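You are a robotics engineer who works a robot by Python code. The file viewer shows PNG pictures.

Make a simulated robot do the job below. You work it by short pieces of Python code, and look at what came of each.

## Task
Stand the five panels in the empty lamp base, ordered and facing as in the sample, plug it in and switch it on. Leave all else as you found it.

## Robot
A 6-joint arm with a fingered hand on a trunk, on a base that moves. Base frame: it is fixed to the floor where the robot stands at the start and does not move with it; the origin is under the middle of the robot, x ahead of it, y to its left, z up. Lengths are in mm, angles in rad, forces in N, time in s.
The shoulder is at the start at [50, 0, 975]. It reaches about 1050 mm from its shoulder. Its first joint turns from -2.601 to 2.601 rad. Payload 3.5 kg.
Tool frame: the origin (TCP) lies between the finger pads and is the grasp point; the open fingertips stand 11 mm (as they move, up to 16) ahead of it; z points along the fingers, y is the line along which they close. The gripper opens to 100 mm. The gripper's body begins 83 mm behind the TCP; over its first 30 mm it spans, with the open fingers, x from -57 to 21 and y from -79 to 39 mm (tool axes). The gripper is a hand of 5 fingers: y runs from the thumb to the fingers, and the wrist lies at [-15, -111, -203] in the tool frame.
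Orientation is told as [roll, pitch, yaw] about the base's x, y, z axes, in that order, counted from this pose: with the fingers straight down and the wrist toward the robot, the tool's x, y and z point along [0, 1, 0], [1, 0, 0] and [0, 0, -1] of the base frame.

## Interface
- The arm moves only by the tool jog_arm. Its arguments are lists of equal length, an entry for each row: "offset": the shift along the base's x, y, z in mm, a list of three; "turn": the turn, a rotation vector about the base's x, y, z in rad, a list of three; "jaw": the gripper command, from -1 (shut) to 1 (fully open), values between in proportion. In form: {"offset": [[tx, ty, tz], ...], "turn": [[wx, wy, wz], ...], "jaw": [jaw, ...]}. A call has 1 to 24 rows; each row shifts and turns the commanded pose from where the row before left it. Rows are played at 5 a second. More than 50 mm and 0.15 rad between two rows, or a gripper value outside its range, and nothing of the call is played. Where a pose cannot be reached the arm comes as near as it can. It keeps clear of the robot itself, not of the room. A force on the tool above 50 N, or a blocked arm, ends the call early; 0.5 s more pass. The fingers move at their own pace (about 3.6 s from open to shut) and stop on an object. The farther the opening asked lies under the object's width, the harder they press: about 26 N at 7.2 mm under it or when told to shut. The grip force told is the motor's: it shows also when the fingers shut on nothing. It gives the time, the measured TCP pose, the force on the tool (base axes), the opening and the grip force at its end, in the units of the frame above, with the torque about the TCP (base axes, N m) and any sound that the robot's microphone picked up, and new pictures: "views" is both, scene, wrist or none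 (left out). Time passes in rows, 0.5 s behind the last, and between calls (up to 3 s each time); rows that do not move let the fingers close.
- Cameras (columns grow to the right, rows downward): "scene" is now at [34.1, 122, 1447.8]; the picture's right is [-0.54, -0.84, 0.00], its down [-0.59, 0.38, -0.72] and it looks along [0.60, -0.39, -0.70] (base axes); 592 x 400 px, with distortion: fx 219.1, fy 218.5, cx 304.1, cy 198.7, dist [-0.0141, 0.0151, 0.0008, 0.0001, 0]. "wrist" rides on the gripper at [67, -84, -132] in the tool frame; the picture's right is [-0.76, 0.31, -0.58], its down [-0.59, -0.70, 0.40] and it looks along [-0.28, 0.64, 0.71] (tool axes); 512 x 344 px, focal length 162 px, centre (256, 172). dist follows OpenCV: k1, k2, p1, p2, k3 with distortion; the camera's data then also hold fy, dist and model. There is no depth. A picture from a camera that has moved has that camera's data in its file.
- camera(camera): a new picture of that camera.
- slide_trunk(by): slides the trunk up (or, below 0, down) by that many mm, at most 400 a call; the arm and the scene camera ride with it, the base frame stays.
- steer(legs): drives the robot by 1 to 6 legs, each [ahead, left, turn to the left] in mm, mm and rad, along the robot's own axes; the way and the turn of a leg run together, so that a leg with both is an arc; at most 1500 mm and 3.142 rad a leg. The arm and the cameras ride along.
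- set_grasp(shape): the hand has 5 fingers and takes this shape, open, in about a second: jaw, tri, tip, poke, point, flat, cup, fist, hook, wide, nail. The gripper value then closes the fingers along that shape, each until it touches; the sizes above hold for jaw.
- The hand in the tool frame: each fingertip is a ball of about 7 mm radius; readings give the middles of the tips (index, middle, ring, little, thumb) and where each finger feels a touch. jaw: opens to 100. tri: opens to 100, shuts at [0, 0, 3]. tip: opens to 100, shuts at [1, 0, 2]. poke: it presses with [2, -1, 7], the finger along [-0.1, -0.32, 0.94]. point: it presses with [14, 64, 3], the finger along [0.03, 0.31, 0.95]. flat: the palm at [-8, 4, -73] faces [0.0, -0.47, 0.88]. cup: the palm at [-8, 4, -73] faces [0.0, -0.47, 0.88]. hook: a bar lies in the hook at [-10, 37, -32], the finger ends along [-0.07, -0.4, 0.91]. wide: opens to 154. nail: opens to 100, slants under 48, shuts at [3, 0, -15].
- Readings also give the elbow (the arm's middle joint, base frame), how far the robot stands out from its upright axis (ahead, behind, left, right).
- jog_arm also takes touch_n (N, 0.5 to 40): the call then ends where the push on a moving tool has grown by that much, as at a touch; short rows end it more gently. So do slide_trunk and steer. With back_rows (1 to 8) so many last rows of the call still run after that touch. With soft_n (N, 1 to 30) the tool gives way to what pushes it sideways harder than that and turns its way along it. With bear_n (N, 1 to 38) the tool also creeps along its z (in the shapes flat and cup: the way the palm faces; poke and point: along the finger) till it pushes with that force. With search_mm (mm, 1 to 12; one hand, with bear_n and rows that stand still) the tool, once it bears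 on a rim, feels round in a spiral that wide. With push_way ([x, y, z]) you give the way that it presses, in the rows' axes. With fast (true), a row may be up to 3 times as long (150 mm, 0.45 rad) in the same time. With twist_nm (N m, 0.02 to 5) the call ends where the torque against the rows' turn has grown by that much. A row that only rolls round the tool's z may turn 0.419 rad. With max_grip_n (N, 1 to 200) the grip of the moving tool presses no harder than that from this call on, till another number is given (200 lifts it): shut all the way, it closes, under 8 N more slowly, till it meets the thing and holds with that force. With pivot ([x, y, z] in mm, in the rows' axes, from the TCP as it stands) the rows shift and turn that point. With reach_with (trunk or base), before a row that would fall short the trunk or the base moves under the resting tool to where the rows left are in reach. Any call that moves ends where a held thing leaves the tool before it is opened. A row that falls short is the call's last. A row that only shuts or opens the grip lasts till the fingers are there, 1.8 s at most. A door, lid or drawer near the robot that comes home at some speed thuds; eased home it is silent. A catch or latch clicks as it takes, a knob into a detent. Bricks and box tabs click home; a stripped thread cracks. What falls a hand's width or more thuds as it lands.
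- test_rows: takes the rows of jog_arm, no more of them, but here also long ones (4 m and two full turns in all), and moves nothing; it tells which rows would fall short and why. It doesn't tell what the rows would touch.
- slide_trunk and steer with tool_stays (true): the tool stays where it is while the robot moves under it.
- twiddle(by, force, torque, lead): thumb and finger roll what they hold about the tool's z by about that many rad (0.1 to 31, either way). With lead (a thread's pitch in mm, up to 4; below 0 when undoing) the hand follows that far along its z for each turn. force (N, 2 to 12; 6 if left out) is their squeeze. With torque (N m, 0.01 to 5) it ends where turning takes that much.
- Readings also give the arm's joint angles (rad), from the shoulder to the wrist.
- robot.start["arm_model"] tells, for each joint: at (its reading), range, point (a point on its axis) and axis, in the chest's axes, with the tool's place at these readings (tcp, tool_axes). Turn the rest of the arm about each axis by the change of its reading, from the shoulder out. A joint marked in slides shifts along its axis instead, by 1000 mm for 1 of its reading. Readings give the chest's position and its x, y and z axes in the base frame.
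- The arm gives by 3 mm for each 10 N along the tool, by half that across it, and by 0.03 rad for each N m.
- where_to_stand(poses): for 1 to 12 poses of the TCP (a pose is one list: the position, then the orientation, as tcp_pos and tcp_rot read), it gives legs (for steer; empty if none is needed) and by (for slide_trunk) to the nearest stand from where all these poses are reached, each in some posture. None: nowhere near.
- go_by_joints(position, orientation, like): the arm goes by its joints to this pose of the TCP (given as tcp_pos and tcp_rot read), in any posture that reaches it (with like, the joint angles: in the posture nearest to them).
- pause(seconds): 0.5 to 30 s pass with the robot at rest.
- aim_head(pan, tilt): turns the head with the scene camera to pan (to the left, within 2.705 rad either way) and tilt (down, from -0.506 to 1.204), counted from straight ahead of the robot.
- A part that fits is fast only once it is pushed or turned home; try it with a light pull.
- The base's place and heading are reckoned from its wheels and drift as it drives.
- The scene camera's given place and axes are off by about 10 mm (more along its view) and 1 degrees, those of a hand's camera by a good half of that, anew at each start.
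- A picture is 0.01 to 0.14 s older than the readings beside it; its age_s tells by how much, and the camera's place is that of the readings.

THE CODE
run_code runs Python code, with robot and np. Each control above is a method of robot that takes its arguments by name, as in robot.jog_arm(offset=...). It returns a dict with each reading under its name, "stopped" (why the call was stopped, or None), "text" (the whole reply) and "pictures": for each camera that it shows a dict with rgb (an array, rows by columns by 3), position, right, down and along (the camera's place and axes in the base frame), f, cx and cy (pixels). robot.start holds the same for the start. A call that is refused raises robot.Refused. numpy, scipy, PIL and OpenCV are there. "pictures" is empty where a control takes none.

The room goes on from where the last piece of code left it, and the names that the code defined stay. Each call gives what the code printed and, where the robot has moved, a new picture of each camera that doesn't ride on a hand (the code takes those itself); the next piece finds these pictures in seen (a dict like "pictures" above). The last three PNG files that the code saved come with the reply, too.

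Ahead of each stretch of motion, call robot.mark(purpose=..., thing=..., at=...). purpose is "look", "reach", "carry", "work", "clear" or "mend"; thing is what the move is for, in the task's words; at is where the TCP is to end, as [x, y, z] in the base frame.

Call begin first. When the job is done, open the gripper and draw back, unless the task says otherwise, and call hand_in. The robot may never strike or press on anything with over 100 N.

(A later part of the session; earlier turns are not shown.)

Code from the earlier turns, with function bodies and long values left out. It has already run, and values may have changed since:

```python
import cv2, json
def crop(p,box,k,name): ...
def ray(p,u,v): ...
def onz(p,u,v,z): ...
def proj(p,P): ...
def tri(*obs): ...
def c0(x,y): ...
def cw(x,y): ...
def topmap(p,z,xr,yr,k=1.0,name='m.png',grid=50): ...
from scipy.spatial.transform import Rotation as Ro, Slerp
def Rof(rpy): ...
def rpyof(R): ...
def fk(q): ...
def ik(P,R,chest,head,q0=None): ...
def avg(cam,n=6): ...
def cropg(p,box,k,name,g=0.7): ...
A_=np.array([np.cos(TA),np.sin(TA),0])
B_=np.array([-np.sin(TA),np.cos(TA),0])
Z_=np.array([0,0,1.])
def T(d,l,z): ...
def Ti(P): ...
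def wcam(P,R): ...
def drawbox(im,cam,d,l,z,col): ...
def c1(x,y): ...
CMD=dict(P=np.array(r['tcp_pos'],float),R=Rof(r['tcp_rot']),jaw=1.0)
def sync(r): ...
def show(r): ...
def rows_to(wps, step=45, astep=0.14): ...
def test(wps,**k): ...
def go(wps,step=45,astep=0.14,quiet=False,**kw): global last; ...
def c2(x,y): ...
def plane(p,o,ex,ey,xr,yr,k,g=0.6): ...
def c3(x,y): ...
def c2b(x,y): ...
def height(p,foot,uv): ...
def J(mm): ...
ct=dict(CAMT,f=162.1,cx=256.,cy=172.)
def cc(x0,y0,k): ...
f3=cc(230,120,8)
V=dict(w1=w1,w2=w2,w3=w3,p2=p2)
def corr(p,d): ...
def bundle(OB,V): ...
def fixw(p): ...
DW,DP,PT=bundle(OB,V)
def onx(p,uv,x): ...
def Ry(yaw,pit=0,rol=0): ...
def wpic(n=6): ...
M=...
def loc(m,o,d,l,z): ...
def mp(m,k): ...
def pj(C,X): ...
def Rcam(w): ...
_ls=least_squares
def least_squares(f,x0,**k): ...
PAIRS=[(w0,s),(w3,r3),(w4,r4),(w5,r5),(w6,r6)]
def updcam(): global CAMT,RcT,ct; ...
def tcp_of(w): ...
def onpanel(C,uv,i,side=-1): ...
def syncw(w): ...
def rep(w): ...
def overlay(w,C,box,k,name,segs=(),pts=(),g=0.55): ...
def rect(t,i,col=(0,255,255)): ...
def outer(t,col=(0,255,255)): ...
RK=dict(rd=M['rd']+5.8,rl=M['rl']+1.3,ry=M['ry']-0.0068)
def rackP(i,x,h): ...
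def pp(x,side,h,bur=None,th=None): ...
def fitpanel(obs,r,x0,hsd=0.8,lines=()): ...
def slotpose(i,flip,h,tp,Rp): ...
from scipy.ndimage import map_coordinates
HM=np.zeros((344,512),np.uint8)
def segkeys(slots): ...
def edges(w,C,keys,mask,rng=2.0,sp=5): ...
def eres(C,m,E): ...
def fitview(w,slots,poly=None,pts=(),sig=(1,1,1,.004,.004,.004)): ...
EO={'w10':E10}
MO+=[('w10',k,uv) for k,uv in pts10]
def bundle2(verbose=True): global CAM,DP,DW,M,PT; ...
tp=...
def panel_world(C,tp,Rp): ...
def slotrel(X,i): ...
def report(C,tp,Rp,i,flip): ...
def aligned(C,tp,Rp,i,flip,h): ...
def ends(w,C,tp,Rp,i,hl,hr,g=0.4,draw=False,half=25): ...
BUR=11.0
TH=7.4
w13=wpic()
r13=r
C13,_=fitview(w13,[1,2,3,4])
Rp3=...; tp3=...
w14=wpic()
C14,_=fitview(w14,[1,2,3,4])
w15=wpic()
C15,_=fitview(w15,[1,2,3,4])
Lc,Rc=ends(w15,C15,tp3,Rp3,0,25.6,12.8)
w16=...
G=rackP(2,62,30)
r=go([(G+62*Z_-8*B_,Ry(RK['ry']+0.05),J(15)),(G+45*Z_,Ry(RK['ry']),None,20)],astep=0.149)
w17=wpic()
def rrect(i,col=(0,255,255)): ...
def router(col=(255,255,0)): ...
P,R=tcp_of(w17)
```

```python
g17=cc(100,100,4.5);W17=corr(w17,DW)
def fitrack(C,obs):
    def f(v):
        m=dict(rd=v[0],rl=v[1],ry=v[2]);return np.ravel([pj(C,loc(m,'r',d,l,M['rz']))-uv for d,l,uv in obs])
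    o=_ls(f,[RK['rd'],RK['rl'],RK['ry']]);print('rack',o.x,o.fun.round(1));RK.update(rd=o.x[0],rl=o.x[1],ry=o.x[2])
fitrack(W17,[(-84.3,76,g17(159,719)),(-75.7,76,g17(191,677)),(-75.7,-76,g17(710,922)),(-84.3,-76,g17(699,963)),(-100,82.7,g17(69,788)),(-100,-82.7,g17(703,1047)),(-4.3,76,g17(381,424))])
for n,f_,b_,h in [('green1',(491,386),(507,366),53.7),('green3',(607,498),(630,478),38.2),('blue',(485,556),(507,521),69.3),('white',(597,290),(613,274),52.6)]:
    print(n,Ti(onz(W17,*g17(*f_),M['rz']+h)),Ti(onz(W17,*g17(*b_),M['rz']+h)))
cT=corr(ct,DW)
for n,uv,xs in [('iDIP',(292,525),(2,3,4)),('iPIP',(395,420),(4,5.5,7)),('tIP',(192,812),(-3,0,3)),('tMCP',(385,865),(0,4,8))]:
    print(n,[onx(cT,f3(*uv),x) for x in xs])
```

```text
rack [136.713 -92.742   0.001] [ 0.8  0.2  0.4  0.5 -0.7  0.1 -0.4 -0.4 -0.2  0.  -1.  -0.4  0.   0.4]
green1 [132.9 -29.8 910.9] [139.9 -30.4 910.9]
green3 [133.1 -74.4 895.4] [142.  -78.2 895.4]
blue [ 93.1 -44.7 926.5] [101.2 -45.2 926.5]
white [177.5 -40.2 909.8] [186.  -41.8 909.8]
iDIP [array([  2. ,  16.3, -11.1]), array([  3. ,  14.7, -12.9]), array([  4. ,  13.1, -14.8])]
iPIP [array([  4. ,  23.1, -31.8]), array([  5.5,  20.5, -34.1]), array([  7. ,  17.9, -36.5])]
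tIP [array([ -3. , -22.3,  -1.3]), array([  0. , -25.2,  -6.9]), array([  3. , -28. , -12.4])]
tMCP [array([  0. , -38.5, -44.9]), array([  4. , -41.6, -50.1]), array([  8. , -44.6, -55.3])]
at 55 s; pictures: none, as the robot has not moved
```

```python
syncw(w17)
G=rackP(2,61.5,29)+1.2*A_
r=go([(G+16*Z_,Ry(RK['ry']),None,16),(G,None,None,8),(None,None,None),(None,None,None)])
if not r.get('touch') and not r['stopped']:
    r=go([(None,None,-1)],max_grip_n=12);print(r['fingertips'])
w18=wpic();rep(w18);PAIRS.append((w18,r));r18=r
P,R=tcp_of(w18)
overlay(w18,corr(w18,DW),(150,120,350,320),5,'a.png',sum([rrect(i) for i in range(3)],[]),[P+R@t for t in r['fingertips']],0.55)
```

```text
{'stopped': None, 'time_s': 56.9, 'tcp_pos': [707.4, 183.0, 883.9], 'tcp_rot': [0.001, -0.004, -0.219], 'wrist_force': [-0.2, -0.4, -0.9], 'mean force': [-0.09, 0.16, -0.34], 'wrist_torque': [0.02, 0.02, -0.01], 'finger_gap': 13.9, 'finger_force': 0.1, 'joint angles': [-1.154, 1.415, 0.0, 0.311, -0.637, -1.199, 1.333], "joints allow a turn about the tool's z of": [0.175, -1.92]}
table [138.4 -82.  883.9]
{'stopped': None, 'time_s': 58.2, 'tcp_pos': [707.4, 183.0, 883.8], 'tcp_rot': [0.001, -0.004, -0.219], 'wrist_force': [0.4, 0.3, -1.6], 'mean force': [-0.1, -0.13, 0.35], 'wrist_torque': [0.02, 0.0, 0.02], 'finger_gap': 6.6, 'finger_force': 12.0, 'touch': [[2.4, 5.0, 2.1], None, None, None, [1.1, -3.3, 3.1]], 'joint angles': [-1.154, 1.415, 0.0, 0.311, -0.637, -1.199, 1.333], "joints allow a turn about the tool's z of": [0.175, -1.92]}
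table [138.4 -82.  883.8]
[[2.1, 9.2, 2.6], [-8.9, -13.9, -36.7], [-23.1, -17.2, -46.3], [-32.0, -16.7, -55.6], [0.5, -9.1, 2.7]]
tcp [137.  -81.6 884.7] rpy [0.0008, -0.0027, -0.0036]
at 58 s; pictures: scene, a.png
```

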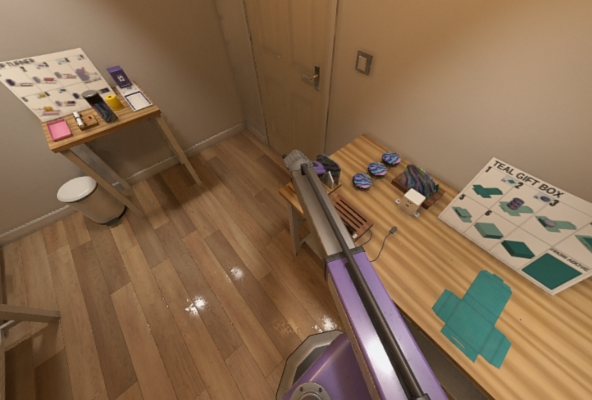

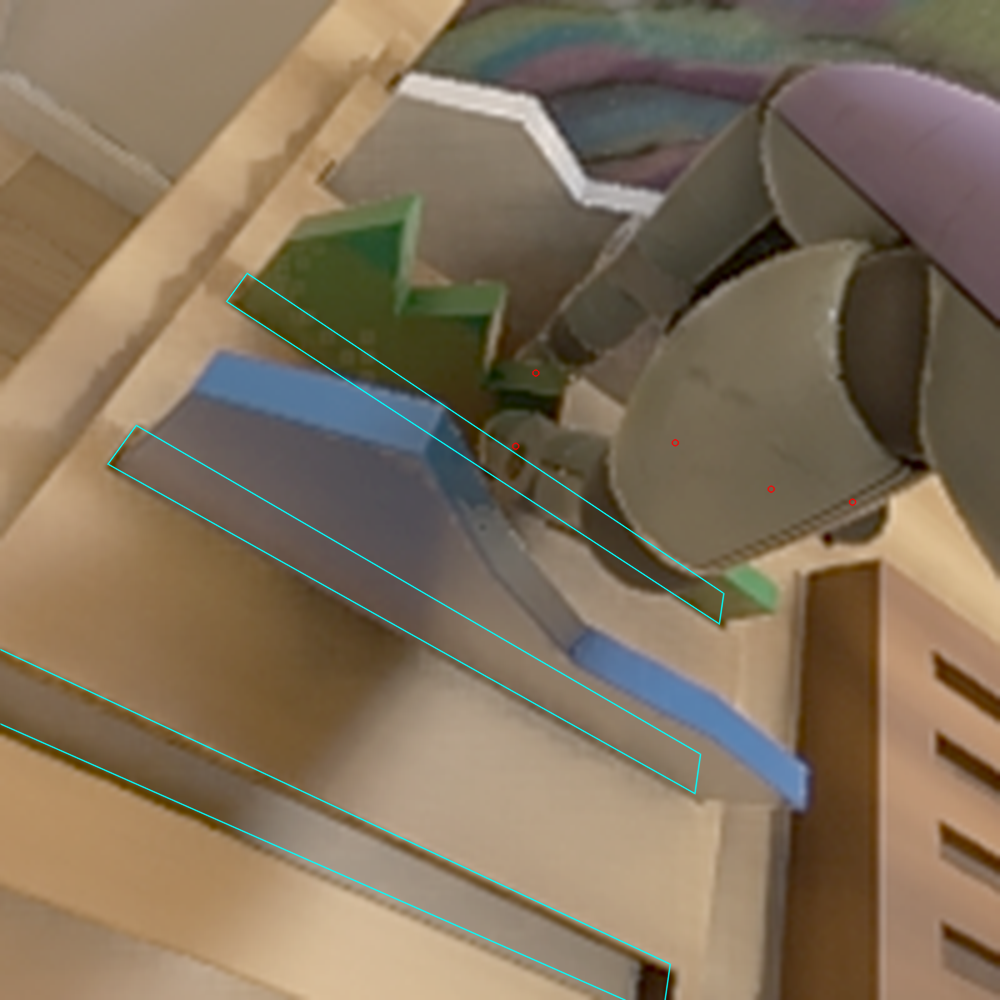

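```python
robot.mark(purpose='carry',thing='green panel',at=T(87,-305,897).round().tolist())
G=CMD['P'].copy()
r=go([(G+16*Z_,None,None,5.5),(G+76*Z_,None,None,20),(G+84*Z_-50*B_-10*A_,None,None,26),(G+82*Z_-170*B_-35*A_,None,None,40)]);print(r['fingertips'])
w19=wpic();rep(w19);PAIRS.append((w19,r));r19=r
P,R=tcp_of(w19)
overlay(w19,corr(w19,DW),(170,135,330,275),7,'a.png',[],[P+R@t for t in r['touch'] if t],0.5)
```

```text
{'stopped': None, 'time_s': 61.1, 'tcp_pos': [635.9, 25.0, 965.7], 'tcp_rot': [0.005, -0.005, -0.22], 'wrist_force': [0.2, -0.1, -0.1], 'wrist_torque': [-0.01, -0.02, 0.0], 'finger_gap': 5.5, 'finger_force': 11.9, 'touch': [[1.4, 5.6, 2.3], None, None, None, [0.1, -3.1, 3.6]], 'joint angles': [-1.093, 1.501, 0.0, 0.133, -0.607, -1.232, 1.229], "joints allow a turn about the tool's z of": [1.396, -3.316]}
table [ 102.8 -251.7  965.7]
[[2.6, 9.7, 2.3], [-7.7, -14.9, -49.0], [-23.0, -18.3, -54.8], [-32.3, -16.6, -63.0], [-0.4, -8.2, 3.8]]
tcp [ 103.7 -252.4  965.5] rpy [0.0009, -0.006, -0.0021]
at 61 s; pictures: scene, a.png
```

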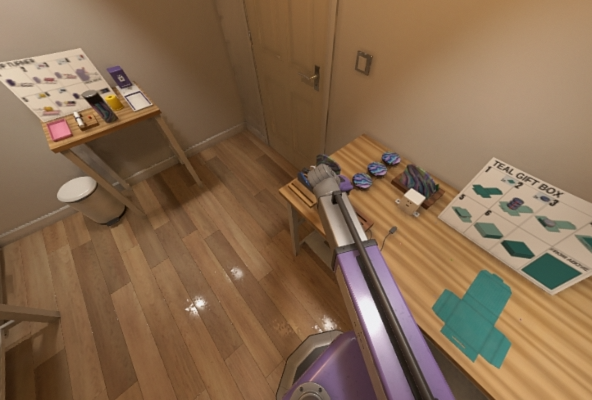

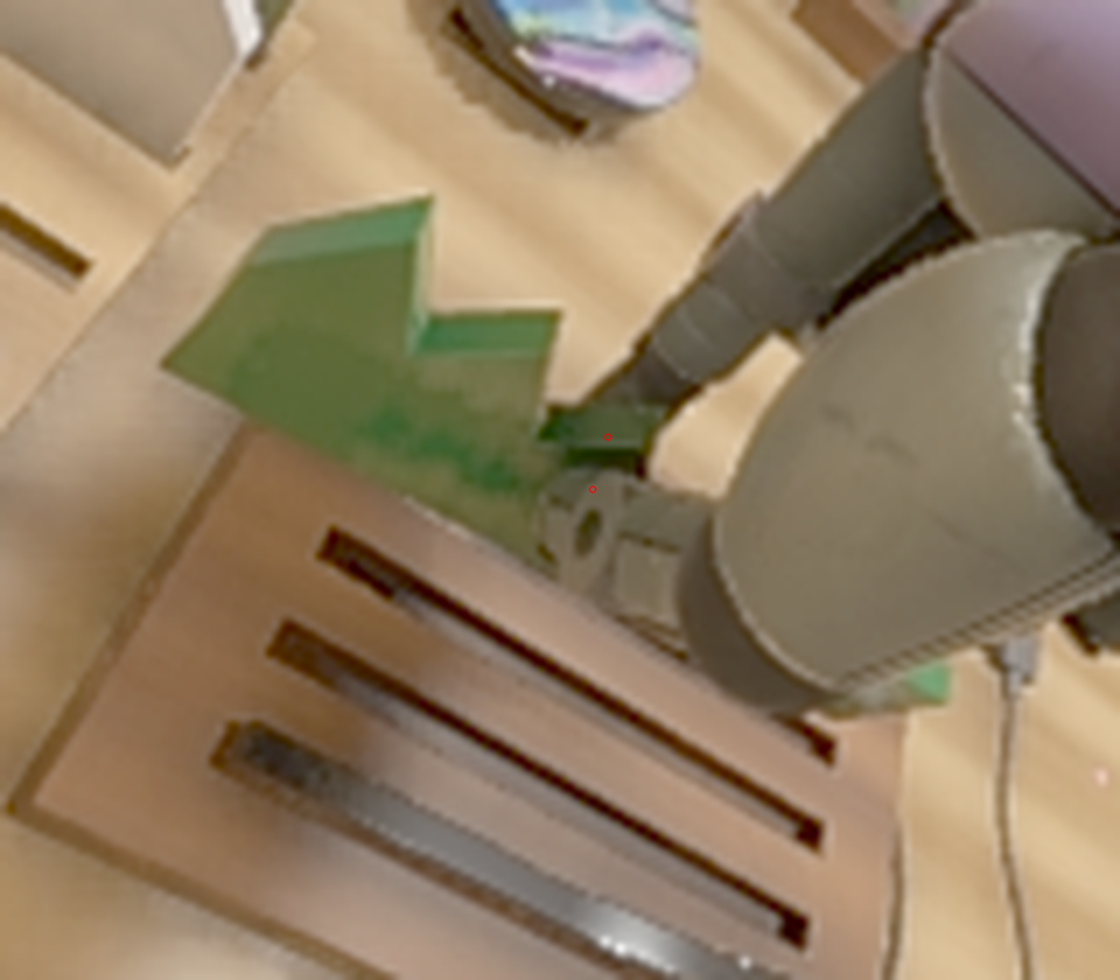

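```python
def fitpanel(obs,r,x0,hsd=1.0,lines=(),r0=(0,0,0)):
    cT=corr(ct,DW);tch=r['touch'];hs=sorted({(x,h) for x,s_,h,uv in obs if h is not None});n=len(hs)
    xs=np.array([0.01 if x in(0,150) else hsd for x,h in hs])
    def f(v):
        Rp=Ro.from_rotvec(v[3:6]).as_matrix();e=[]
        for x,s_,h,uv in obs:
            if h is not None: j=hs.index((x,h));x,h=x+v[8+n+j],h+v[8+j]
            e+=list((pj(cT,v[:3]+Rp@pp(x,s_,h,v[6],v[7]))-uv)/0.3)
        for uv in lines:
            a=pj(cT,v[:3]+Rp@pp(0,-1,None,v[6],v[7]));b=pj(cT,v[:3]+Rp@pp(150,-1,None,v[6],v[7]));d=(b-a)/np.linalg.norm(b-a)
            e.append((d[0]*(uv[1]-a[1])-d[1]*(uv[0]-a[0]))/0.3)
        for i,sg in((0,1),(1,1),(4,-1)):
            if tch[i] and abs(tch[i][1])<12 and tch[i][2]>-8: e.append(((Rp.T@(np.array(tch[i])-v[:3]))[1]-sg*v[7]/2)/0.6)
        return np.r_[e,(v[6]-BUR)/0.7,(v[7]-TH)/0.3,v[8:8+n]/hsd,v[8+n:]/xs]
    o=_ls(f,np.r_[x0,r0,BUR,TH,np.zeros(2*n)]);sd=np.sqrt(np.diag(np.linalg.inv(o.jac.T@o.jac)))
    print('panel',o.x,'\nsd',sd[:8],'\nres',o.fun.round(1));return o.x[:3],Ro.from_rotvec(o.x[3:6]).as_matrix()
BUR=12.0
h7=cc(170,135,7)
tp,Rp=fitpanel([(0,-1,None,h7(158,365)),(0,-1,27.9,h7(243,268)),(0,1,27.9,h7(268,230)),(12.3,-1,53.7,h7(415,236)),(12.3,1,53.7,h7(436,193)),(24.9,-1,30.4,h7(408,356)),(36.7,1,45.8,h7(564,309)),(150,-1,None,h7(828,722)),(150,-1,17.5,h7(950,704))],r19,[-11,0,40],lines=[h7(430,509),h7(660,630)])
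def silh(tp,Rp,hmax,pad=3):
    cT=corr(ct,DW);u=np.array([pj(cT,tp+Rp@(pp(x,s_,h)+[0,s_*pad,0])) for x in(-pad,150+pad) for s_ in(-1,1) for h in(None,hmax)])
    return cv2.convexHull(u.astype(np.float32))[:,0]
def stood(w,i,hmax,pad=2):
    C=corr(w,DW);u=np.array([pj(C,loc(M,'b',(i-2)*M['sp']+a*(4+pad),b*(76+pad),M['bz']+h)) for a in(-1,1) for b in(-1,1) for h in(0,hmax)])
    return cv2.convexHull(u.astype(np.float32))[:,0]
C19,E19=fitview(w19,[1,2,3],[silh(tp,Rp,50)]);report(C19,tp,Rp,1,False)
P,R=aligned(C19,tp,Rp,1,False,6);print(Ti(P),rpyof(R))
```

```text
panel [-12.022   3.248  39.454  -0.015   0.008  -0.097  12.218   7.439  -0.918
   0.136  -1.131   1.55    0.806  -0.      0.072  -0.082   0.249   0.   ] 
sd [0.267 0.398 0.726 0.009 0.006 0.004 0.609 0.205] 
res [-0.7 -0.1  0.8  0.8 -0.2 -0.9  0.2  0.5 -0.3 -0.4  0.3 -0.5 -0.4  0.6
  0.9 -0.5 -0.3  0.3 -0.2 -0.5  0.8 -1.4  0.3  0.1 -0.9  0.1 -1.1  1.6
  0.8 -0.   0.1 -0.1  0.2  0. ]
view [-0.86  0.49 -0.49] [-3.1 -3.  -1. ] 47 edge pts, rms px 0.2
mid [18.94 53.02 55.78] near end [ 12.72 127.76  56.44] far end [ 25.16 -21.72  55.12] lean -0.016
[  86.3 -301.9  918.3] [-0.01   0.016 -0.3  ]
at 61 s; pictures: none, as the robot has not moved
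```

```python
P,R=aligned(C19,tp,Rp,1,False,4)
r=go([(P+22*Z_,R,None,22),(P,None,None,11)]);print(r['fingertips'])
w20=wpic();rep(w20);PAIRS.append((w20,r));r20=r
C20=corr(w20,DW);report(C20,tp,Rp,1,False)
Lc,Rc=ends(w20,C20,tp,Rp,1,27.2,18.5,g=0.5)
overlay(w20,C20,(120,120,330,320),5.5,'c.png',[],[],0.55)
```

```text
{'stopped': None, 'time_s': 62.5, 'tcp_pos': [608.2, -22.6, 914.0], 'tcp_rot': [-0.01, 0.016, -0.302], 'wrist_force': [-0.2, 0.5, -0.8], 'wrist_torque': [-0.02, -0.01, 0.06], 'finger_gap': 5.5, 'finger_force': 11.9, 'touch': [[1.4, 4.8, 2.1], None, None, None, [0.0, -3.0, 2.3]], 'joint angles': [-1.084, 1.412, 0.0, 0.098, -0.62, -1.216, 1.332], "joints allow a turn about the tool's z of": [1.396, -3.491]}
table [  86.  -304.2  914. ]
[[2.6, 9.7, 2.3], [-7.7, -14.9, -49.0], [-23.0, -18.3, -54.8], [-32.3, -16.6, -63.0], [-0.4, -8.2, 3.8]]
tcp [  85.4 -303.6  913.6] rpy [-0.0129, 0.0167, -0.0827]
mid [-0.28  0.7   4.8 ] near end [-0.44 75.7   4.52] far end [ -0.11 -74.3    5.08] lean 0.002
at 63 s; pictures: scene, a.png, b.png, c.png
```

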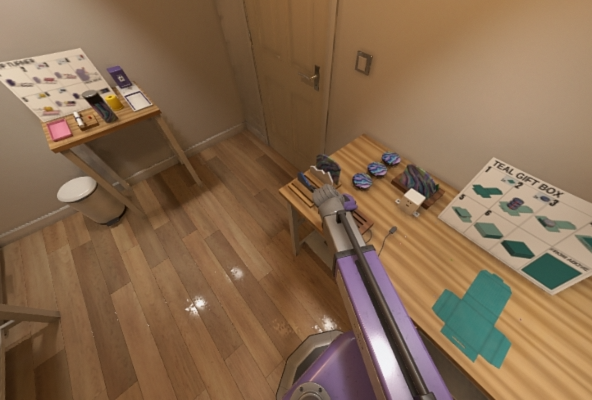

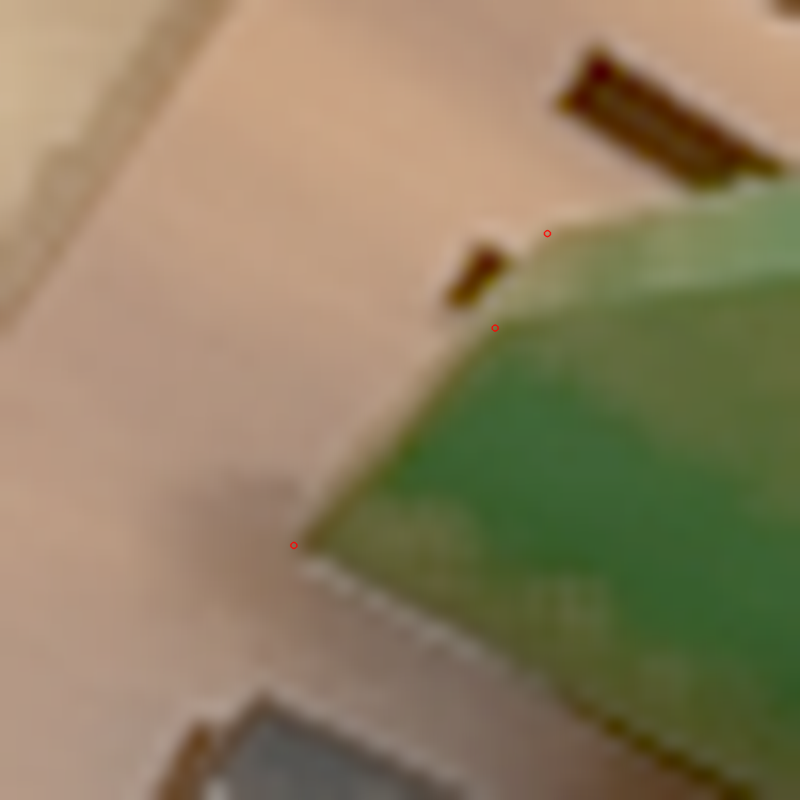

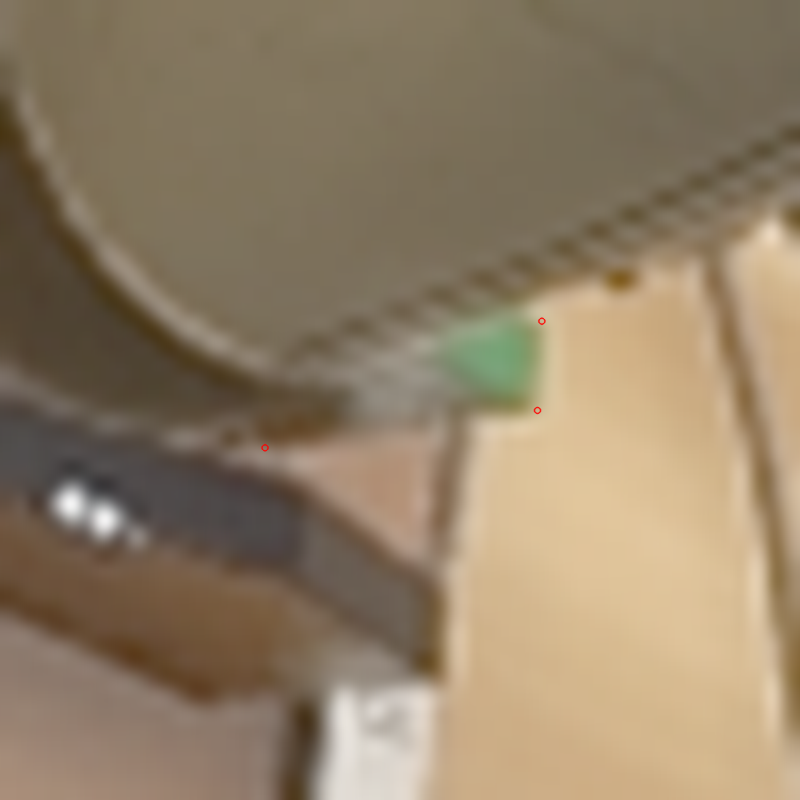

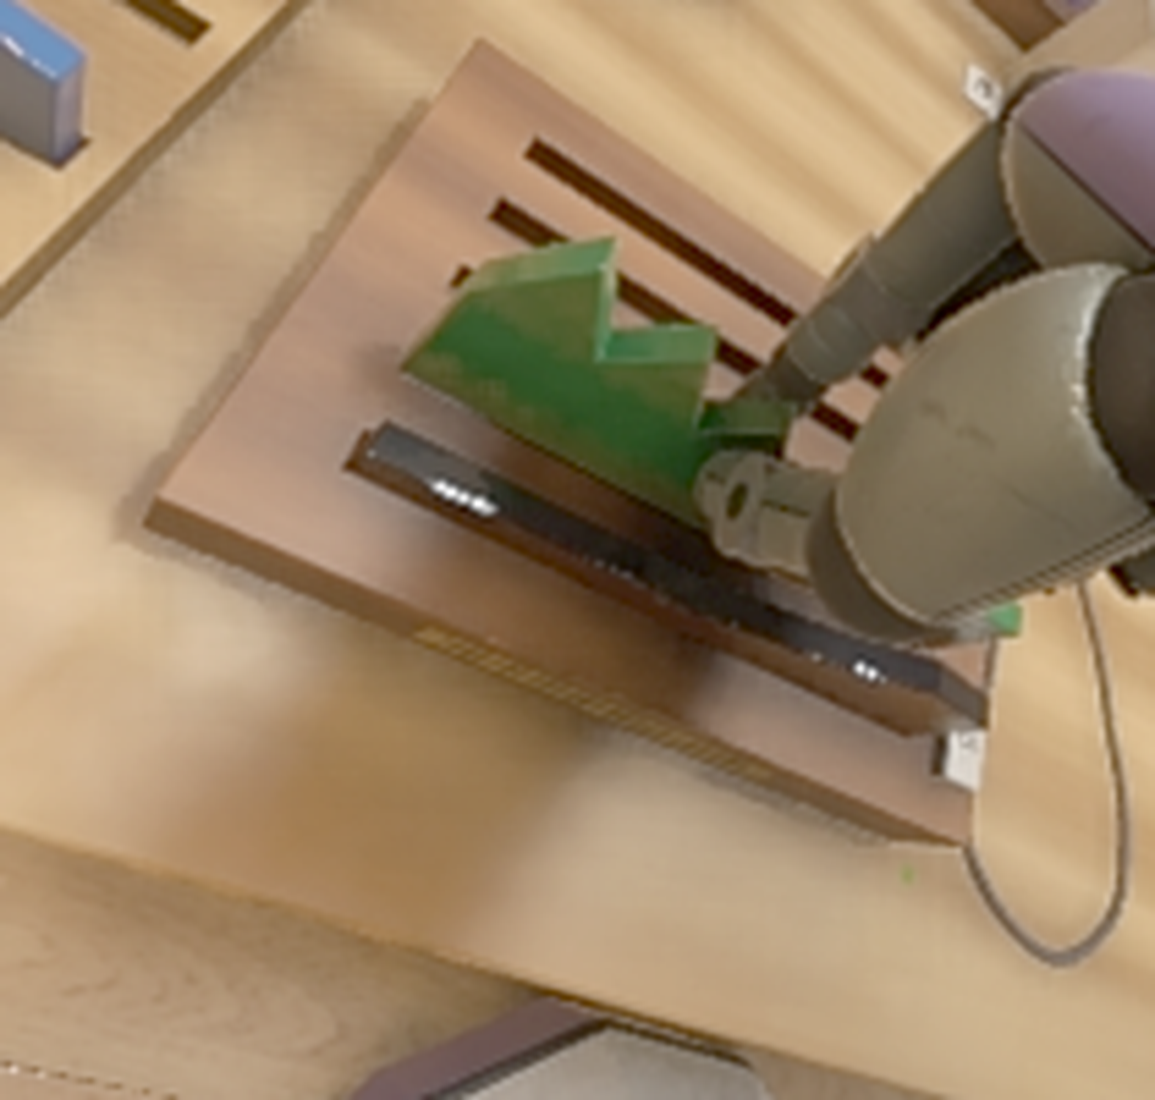

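```python
def edges(w,C,keys,mask,rng=2.0,sp=5):
    im=w['rgb'].astype(float);ch=1.6*im[...,0]-0.8*im[...,2];lum=im.mean(2);out=[]
    for ka,kb,kc in keys:
        a,b,c=[mp(M,k) for k in(ka,kb,kc)]
        if min((a-C['position'])@C['along'],(b-C['position'])@C['along'])<10: continue
        pa,pb=pj(C,a),pj(C,b);L=np.linalg.norm(pb-pa);t=(pb-pa)/L;n=np.array([-t[1],t[0]])
        if (pj(C,c)-pa)@n>0: n=-n
        chan=ch
        if ka[0]=='B':
            nv=(a+b)/2-c;nv/=np.linalg.norm(nv);vis=(C['position']-a)@nv
            if -2<vis<14: continue
            chan=-lum*1.3 if vis>0 else lum*1.3
        ss=[L/2] if L<22 else np.arange(5,min(L,900)-5,sp)
        for s_ in ss:
            q=pa+t*s_
            if not(4<q[0]<507 and 4<q[1]<339) or mask[int(q[1]),int(q[0])]: continue
            o=np.arange(-rng-1,rng+1.01,0.125);tt=np.linspace(-1,1,5)*(min(2,L/4))
            g=q+o[:,None,None]*n+tt[None,:,None]*t
            pr=map_coordinates(chan,[g[...,1],g[...,0]],order=1).mean(1)
            d=pr[8:]-pr[:-8];oo=o[4:-4];j=int(np.argmax(d))
            if d[j]<9 or j<4 or j>len(d)-5: continue
            wv=np.clip(d-0.5*d[j],0,None)*(abs(oo-oo[j])<1.3)
            out.append((ka,kb,q+n*(wv@oo)/wv.sum(),0.2 if L<22 else (0.5 if ka[0]=='S' else 0.8)))
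    return out
_sk=segkeys
def segkeys(slots):
    c=[('B',a,b,1) for a,b in((1,1),(1,-1),(-1,-1),(-1,1))]
    return _sk(slots)+[(c[j],c[(j+1)%4],('B',0,0,1)) for j in range(4)]
g20=cc(120,120,5.5)
pts20=[(('B',1,1,1),g20(479,37)),(('B',-1,1,1),g20(158,496)),(('B',-1,-1,1),g20(969,847)),(('S',0,-1,1),g20(341,465)),(('S',0,-1,-1),Rc(203,706)),(('S',4,1,1),g20(536,136)),(('S',4,-1,1),g20(523,154)),(('S',3,1,1),Lc(597,40)),(('S',3,-1,1),Lc(553,103)),(('S',2,1,1),Lc(487,238)),(('S',2,-1,1),Lc(441,303))]
gp=[g20(*u) for u in[(385,370),(470,255),(630,220),(630,305),(735,305),(740,380),(900,200),(1040,640),(1000,810),(900,760),(330,470)]]
C20,E20=fitview(w20,[3,4],[gp],pts20);report(C20,tp,Rp,1,False)
C16,E16=fitview(w16,[1,2,3,4],[stood(w16,0,33)])
V.update(w20=w20,w16=w16);EO.update(w20=E20,w16=E16);MO+=[('w20',k,uv) for k,uv in pts20]
C19,E19=fitview(w19,[1,2,3],[silh(tp,Rp,50),stood(w19,0,33)]);V['w19']=w19;EO['w19']=E19
for n in('w5','w6'): EO[n]=edges(V[n],CAM[n],segkeys(range(5)),HM,1.5)
updcam();bundle2()
gobs=[(0,-1,None,h7(158,365)),(0,-1,None,Lc(293,550)),(0,-1,27.5,h7(243,268)),(0,1,27.5,h7(268,230)),(12.3,-1,53.7,h7(415,236)),(12.3,1,53.7,h7(436,193)),(24.9,-1,30.4,h7(408,356)),(36.7,1,45.8,h7(564,309)),(150,-1,None,h7(828,722)),(150,-1,17.5,h7(950,704)),(150,-1,17.5,Rc(537,412))]
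tp,Rp=fitpanel(gobs,r20,[-11,0,40],lines=[h7(430,509),h7(660,630),Lc(450,640),Lc(700,778)])
C20,E20=fitview(w20,[3,4],[gp],pts20);report(C20,tp,Rp,1,False);
```

```text
view [-0.63  0.53 -1.13] [-0.4 -0.9  0.1] 60 edge pts, rms px 0.19
mid [-1.64  1.43  4.92] near end [-1.81 76.42  4.69] far end [ -1.47 -73.57   5.15] lean 0.003
view [ 0.54 -0.39 -0.2 ] [2.3 1.9 1.7] 209 edge pts, rms px 0.21
view [-0.53  0.63 -0.67] [-2.8 -3.9 -0.8] 84 edge pts, rms px 0.24
dw [-1.769  0.879 -8.719  0.007  0.004  0.004] [0.56  0.504 0.819 0.002 0.002 0.002] rms 0.6029409828402201
{'bd': (110.02, 0.284), 'bl': (-316.75, 0.288), 'bz': (869.91, 0.884), 'by': (0.015, 0.002), 'bD': (65.96, 0.167), 'bL': (99.69, 0.254), 'sL': (75.54, 0.188), 'sW': (4.23, 0.023), 'sp': (22.05, 0.055), 'tz': (842.29, 1.018), 'sdep': (9.56, 1.019), 'rd': (129.67, 0.56), 'rl': (-94.28, 0.478), 'rz': (857.68, 0.983), 'ry': (0.0152, 0.002), 'rD': (100.13, 0.291), 'rL': (82.82, 0.237), 'qL': (76.58, 0.208), 'qW': (4.52, 0.179), 'qp': (40.07, 0.124)}
w1 [ 0.08 -0.66 -0.42] [ 0.8  0.  -0.8]
w2 [ 0.13 -0.18 -0.  ] [0.5 0.7 2.3]
w3 [-0.06  0.32  1.18] [ 0.1 -0.1 -0. ]
p2 [-0.02 -0.03  0.  ] [-0.1 -0.3 -0. ]
w4 [-0.12 -0.03  0.04] [0.5 0.1 0.8]
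w5 [0.05 0.12 0.26] [-0.6  0.7 -0.1]
w6 [ 0.25 -0.04  0.53] [-0.1 -0.1 -0.3]
w10 [-0.24  0.24 -0.58] [-0.4 -0.3 -1.1]
w20 [-0.24  0.07 -0.31] [-0.2 -0.5 -0.1]
w16 [ 0.46 -0.22 -0.03] [0.7 1.8 0.4]
w19 [-0.33  0.43 -0.22] [-1.5 -2.4 -0.2]
panel [-11.837   2.57   39.011  -0.009   0.007  -0.101  12.374   7.426  -0.394
   0.071  -1.082   1.514   0.653  -0.      0.145  -0.086   0.337   0.   ] 
sd [0.224 0.363 0.692 0.008 0.005 0.003 0.598 0.205] 
res [-1.1  1.  -0.3  0.2  0.8  0.9 -0.3 -0.7  0.3  0.4 -0.4 -0.4  0.3 -0.5
 -0.4  0.5  0.9 -0.1 -0.4  0.2  0.1 -0.4 -1.  -1.   1.   2.2  0.3 -0.5
  0.5  0.1 -0.4  0.1 -1.1  1.5  0.7 -0.   0.1 -0.1  0.3  0. ]
view [-0.35  0.1  -0.37] [ 0.   0.  -0.2] 60 edge pts, rms px 0.18
mid [-2.    1.37  4.8 ] near end [-2.25 76.37  4.48] far end [ -1.74 -73.63   5.12] lean 0.009
at 63 s; pictures: none, as the robot has not moved
```

```python
P,R=aligned(C20,tp,Rp,1,False,1.5)
r=go([(P,R,None)]);print(r['fingertips'])
w21=wpic();rep(w21);PAIRS.append((w21,r));r21=r
def track(w0_,w1_,pts,C0):
    # follow base corners from one picture to the next by homography-warped patches
    C1=corr(w1_,DW);Q=np.array([mp(M,('B',a,b,1)) for a,b in((1,1),(1,-1),(-1,-1),(-1,1))])
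    H=cv2.getPerspectiveTransform(pj(C0,Q).astype(np.float32),pj(C1,Q).astype(np.float32))
    g0=cv2.warpPerspective(cv2.cvtColor(w0_['rgb'],cv2.COLOR_RGB2GRAY),H,(512,344),flags=cv2.INTER_CUBIC);g1=cv2.cvtColor(w1_['rgb'],cv2.COLOR_RGB2GRAY)
    u=cv2.perspectiveTransform(np.array([[uv for k,uv in pts]],np.float32),H)[0]
    v,st,er=cv2.calcOpticalFlowPyrLK(g0,g1,u.reshape(-1,1,2),None,winSize=(9,9),maxLevel=1)
    return [(k,tuple(x)) for (k,_),x,s_ in zip(pts,v[:,0],st[:,0]) if s_]
pts21=track(w20,w21,[pts20[i] for i in(0,1,2,3,5,6,7,8)],C20)
C21,E21=fitview(w21,[3,4],[gp],pts21);report(C21,tp,Rp,1,False)
Lc,Rc=ends(w21,C21,tp,Rp,1,27.2,18.5,g=0.5,draw=True)
overlay(w21,C21,(175,160,315,265),8,'c.png',[],[],0.5)
```

```text
{'stopped': None, 'time_s': 63.2, 'tcp_pos': [609.6, -23.1, 910.8], 'tcp_rot': [-0.005, 0.012, -0.301], 'wrist_force': [-0.1, 0.0, -0.1], 'wrist_torque': [0.01, 0.06, 0.0], 'finger_gap': 5.5, 'finger_force': 12.7, 'touch': [[1.1, 5.0, 1.8], None, None, None, [0.5, -3.3, 3.3]], 'joint angles': [-1.08, 1.407, 0.0, 0.096, -0.625, -1.204, 1.337], "joints allow a turn about the tool's z of": [1.396, -3.491]}
table [  87.5 -304.4  910.8]
[[2.6, 9.7, 2.3], [-7.7, -14.9, -49.0], [-23.0, -18.3, -54.8], [-32.3, -16.6, -63.0], [-0.4, -8.2, 3.8]]
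tcp [  87.6 -304.   911.3] rpy [-0.0052, 0.0117, -0.0828]
view [0.14 0.89 0.26] [-0.7  0.6 -0.4] 59 edge pts, rms px 0.15
mid [0.2  0.09 2.  ] near end [ 0.01 75.09  2.13] far end [  0.4  -74.91   1.87] lean 0.004
at 63 s; pictures: scene, a.png, b.png, c.png
```

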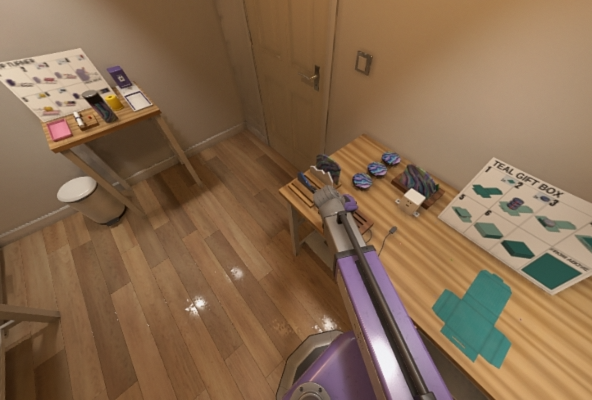

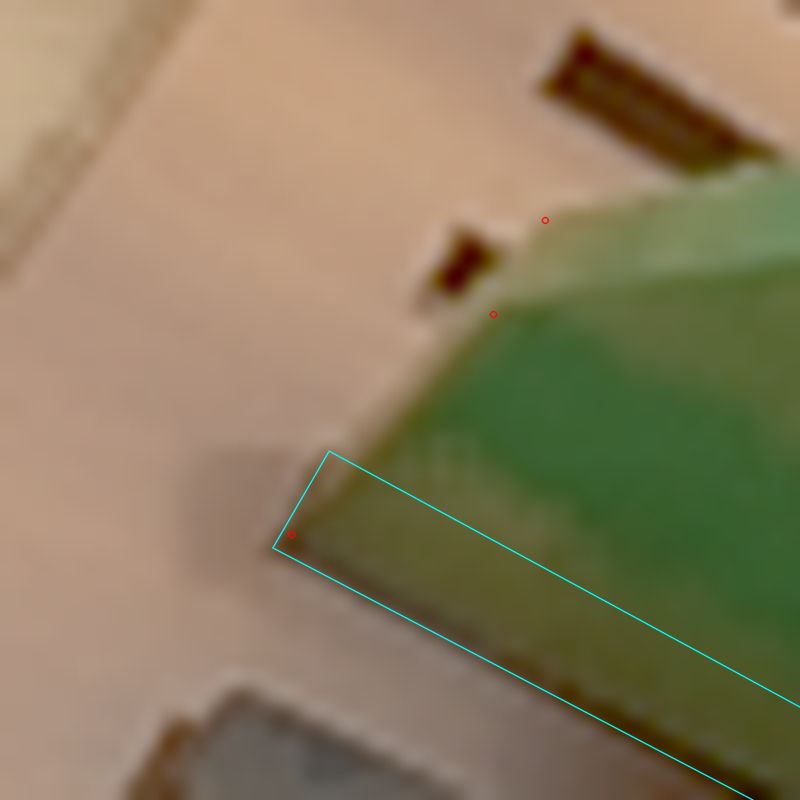

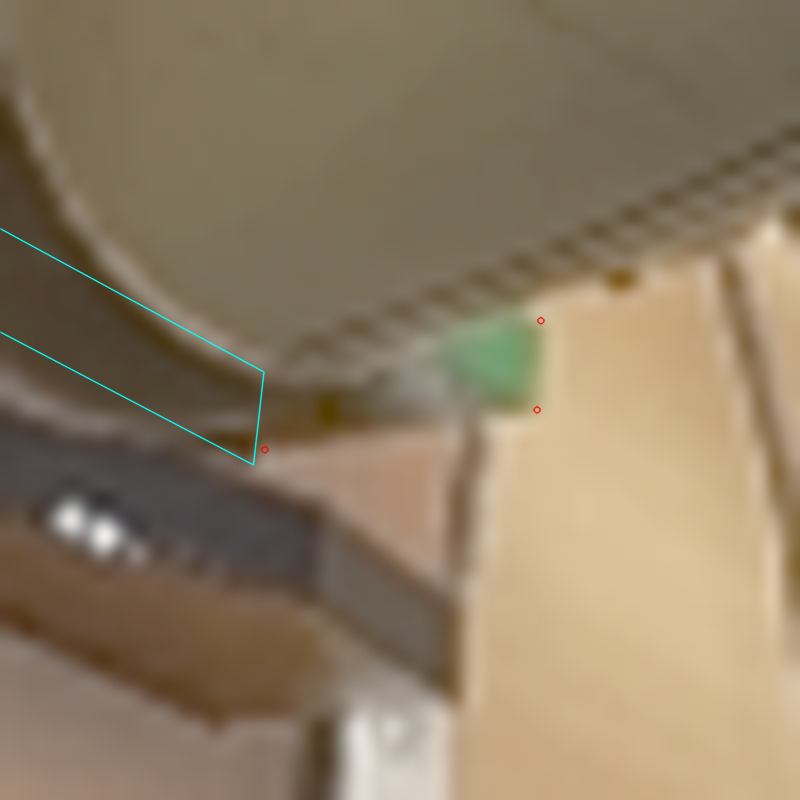

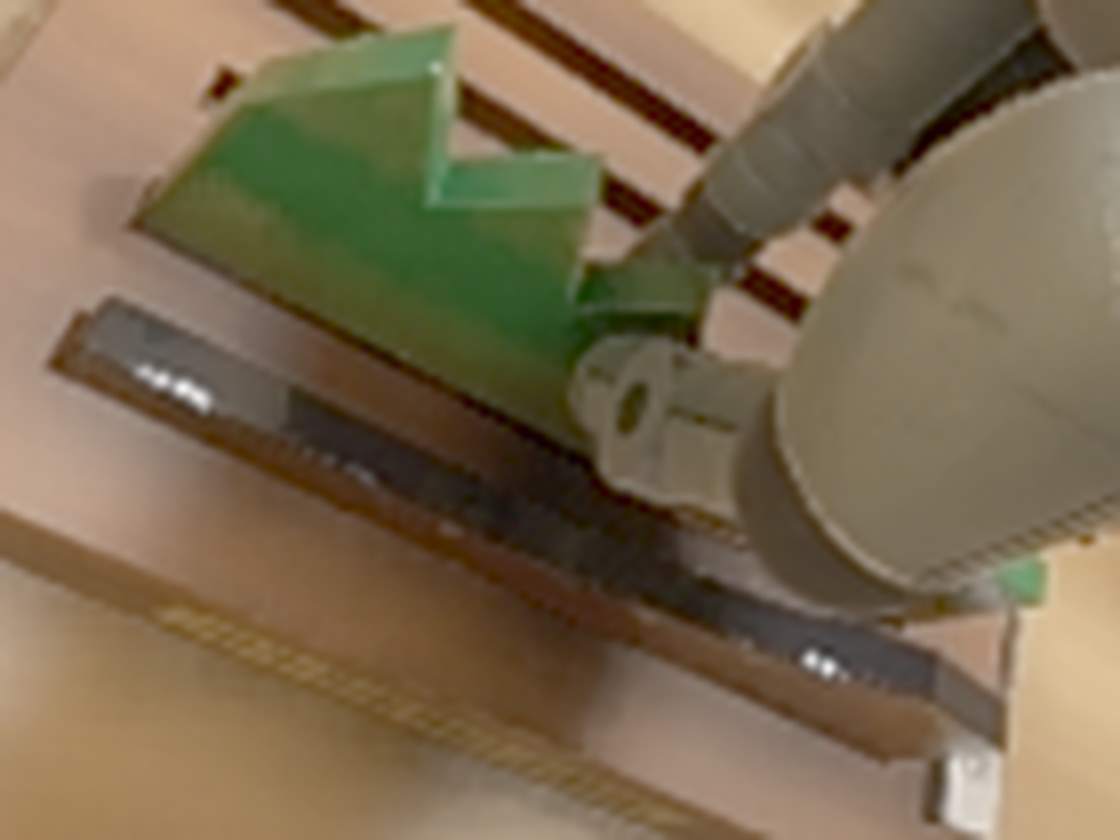

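```python
r=go([(CMD['P']-5.5*Z_-0.2*A_-0.25*B_,None,None,2),(None,None,None),(None,None,None)]);print(r['fingertips'])
w22=wpic();rep(w22);r22=r
pts22=track(w21,w22,pts21,C21)
C22,_=fitview(w22,[3,4],[gp],pts22);report(C22,tp,Rp,1,False)
Lc,Rc=ends(w22,C22,tp,Rp,1,27.2,18.5,g=0.5)
```

```text
{'stopped': None, 'time_s': 64.2, 'tcp_pos': [608.7, -24.8, 906.6], 'tcp_rot': [-0.005, 0.013, -0.302], 'wrist_force': [-0.4, 0.6, -0.1], 'mean force': [0.28, -0.03, -0.19], 'wrist_torque': [-0.02, -0.01, 0.02], 'finger_gap': 5.5, 'finger_force': 12.1, 'touch': [[1.5, 5.0, 2.5], None, None, None, [-0.2, -2.8, 3.0]], 'joint angles': [-1.079, 1.396, 0.0, 0.096, -0.627, -1.196, 1.342], "joints allow a turn about the tool's z of": [1.571, -3.665]}
table [  87.  -306.2  906.6]
[[2.6, 9.7, 2.3], [-7.7, -14.9, -49.0], [-23.0, -18.3, -54.8], [-32.3, -16.6, -63.0], [-0.4, -8.2, 3.8]]
tcp [  86.2 -305.3  905.7] rpy [-0.0062, 0.0121, -0.0826]
view [ 0.17 -0.28  1.11] [-0.1  1.  -0.3] 66 edge pts, rms px 0.19
mid [ 0.32 -0.99 -3.62] near end [ 0.1  74.01 -3.57] far end [  0.55 -75.99  -3.66] lean 0.003
at 64 s; pictures: scene, a.png, b.png
```

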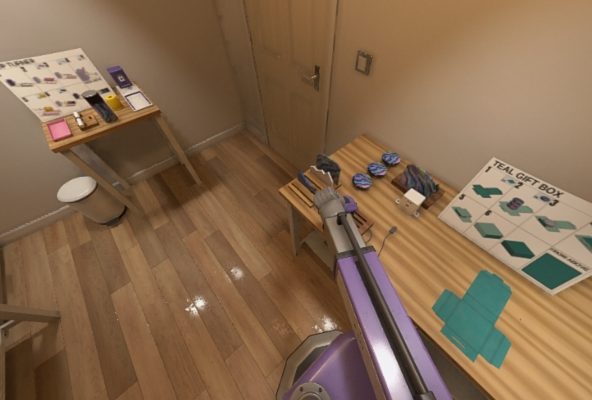

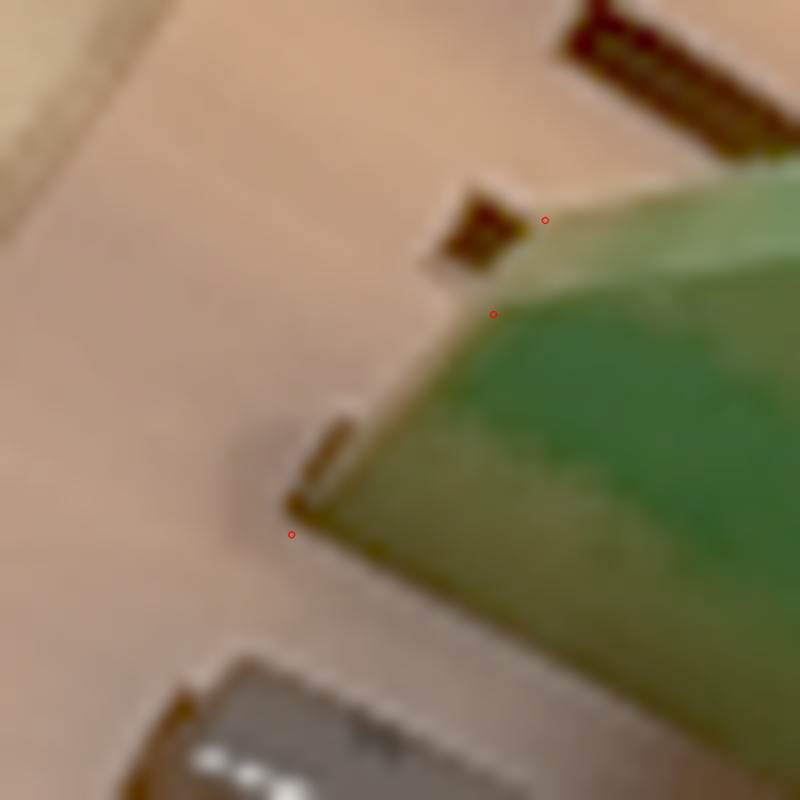

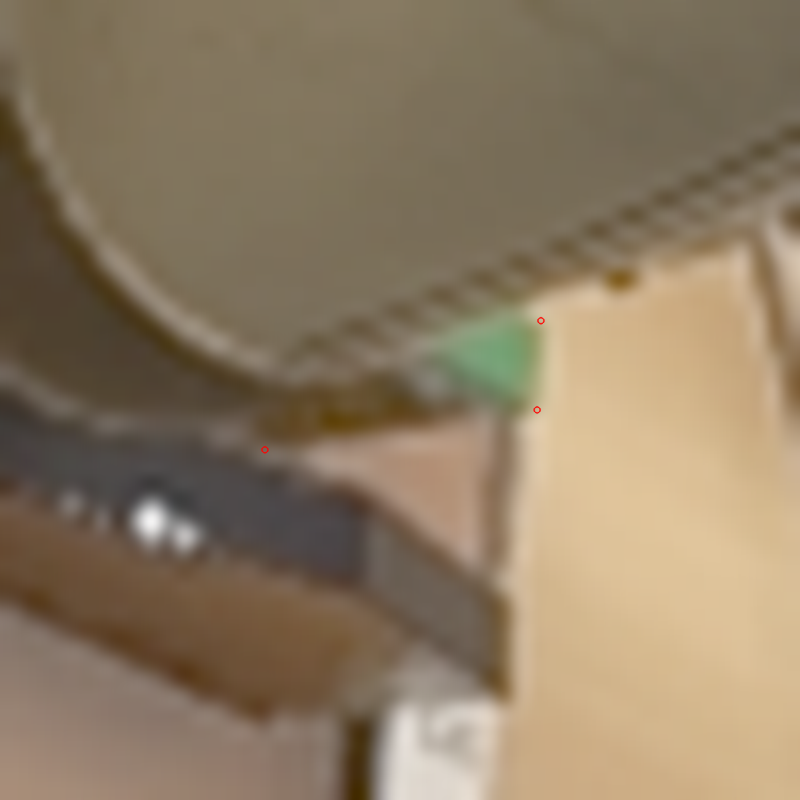

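```python
r=go([(CMD['P']-9.6*Z_+0.6*B_-0.2*A_,None,None,2.5),(None,None,None),(None,None,None),(None,None,None)])
w23=wpic(3);pts23=track(w22,w23,pts22,C22);C23,_=fitview(w23,[3,4],[gp],pts23);report(C23,tp,Rp,1,False)
overlay(w23,C23,(175,160,315,265),6,'c.png',[],[],0.5)
if 1.0<r['mean force'][2]<9:
    robot.mark(purpose='clear',thing='green panel',at=(CMD['P']+50*Z_).round().tolist())
    r=go([(None,None,J(20)),(CMD['P']+22*Z_,None,None,11),(CMD['P']+50*Z_+8*B_,None,None,28)])
    G=rackP(1,65,30.5)+0.5*A_
    robot.mark(purpose='reach',thing='blue panel',at=G.round().tolist())
    r=go([(G+62*Z_-25*B_,Ry(RK['ry']),None,42),(G+38*Z_,None,None,20)])
    w24=wpic();rep(w24);PAIRS.append((w24,r));print(Ti(G))
    overlay(w24,corr(w24,DW),(100,100,400,344),4,'a.png',sum([rrect(i) for i in range(5)],[])+router(),[],0.55)
```

```text
{'stopped': None, 'time_s': 65.7, 'tcp_pos': [610.3, -23.0, 895.0], 'tcp_rot': [-0.005, 0.011, -0.302], 'wrist_force': [-0.7, -2.3, 1.0], 'mean force': [-0.4, -1.99, 1.17], 'wrist_torque': [-0.02, 0.03, 0.05], 'finger_gap': 5.8, 'finger_force': 11.7, 'touch': [[1.3, 5.1, 1.9], None, None, None, [0.8, -2.8, 2.5]], 'joint angles': [-1.08, 1.381, 0.0, 0.099, -0.632, -1.183, 1.354], "joints allow a turn about the tool's z of": [1.571, -3.665]}
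table [  88.2 -304.1  895. ]
view [-0.03  0.07  0.09] [-1.8 -0.1 -1.1] 72 edge pts, rms px 0.2
mid [  0.42   0.3  -12.83] near end [  0.2   75.3  -12.78] far end [  0.65 -74.7  -12.87] lean 0.004
{'stopped': None, 'time_s': 68.2, 'tcp_pos': [609.7, -14.8, 945.2], 'tcp_rot': [-0.005, 0.013, -0.302], 'wrist_force': [-0.2, -0.5, 0.1], 'wrist_torque': [0.0, 0.02, -0.01], 'finger_gap': 19.0, 'finger_force': 0.0, 'joint angles': [-1.087, 1.466, 0.0, 0.099, -0.613, -1.258, 1.306], "joints allow a turn about the tool's z of": [1.396, -3.491]}
table [  85.8 -296.3  945.2]
{'stopped': None, 'time_s': 70.2, 'tcp_pos': [667.6, 189.7, 922.3], 'tcp_rot': [-0.002, -0.003, -0.218], 'wrist_force': [-0.5, 0.1, -0.4], 'wrist_torque': [-0.02, -0.02, 0.01], 'finger_gap': 19.0, 'finger_force': 0.0, 'joint angles': [-1.199, 1.461, 0.0, 0.288, -0.634, -1.264, 1.34], "joints allow a turn about the tool's z of": [0.349, -2.269]}
table [ 98.1 -84.1 922.3]
tcp [ 96.9 -84.6 922.3] rpy [-0.001, -0.0027, 0.0004]
[ 97.2 -82.8 888.2]
at 70 s; pictures: scene, c.png, a.png
```

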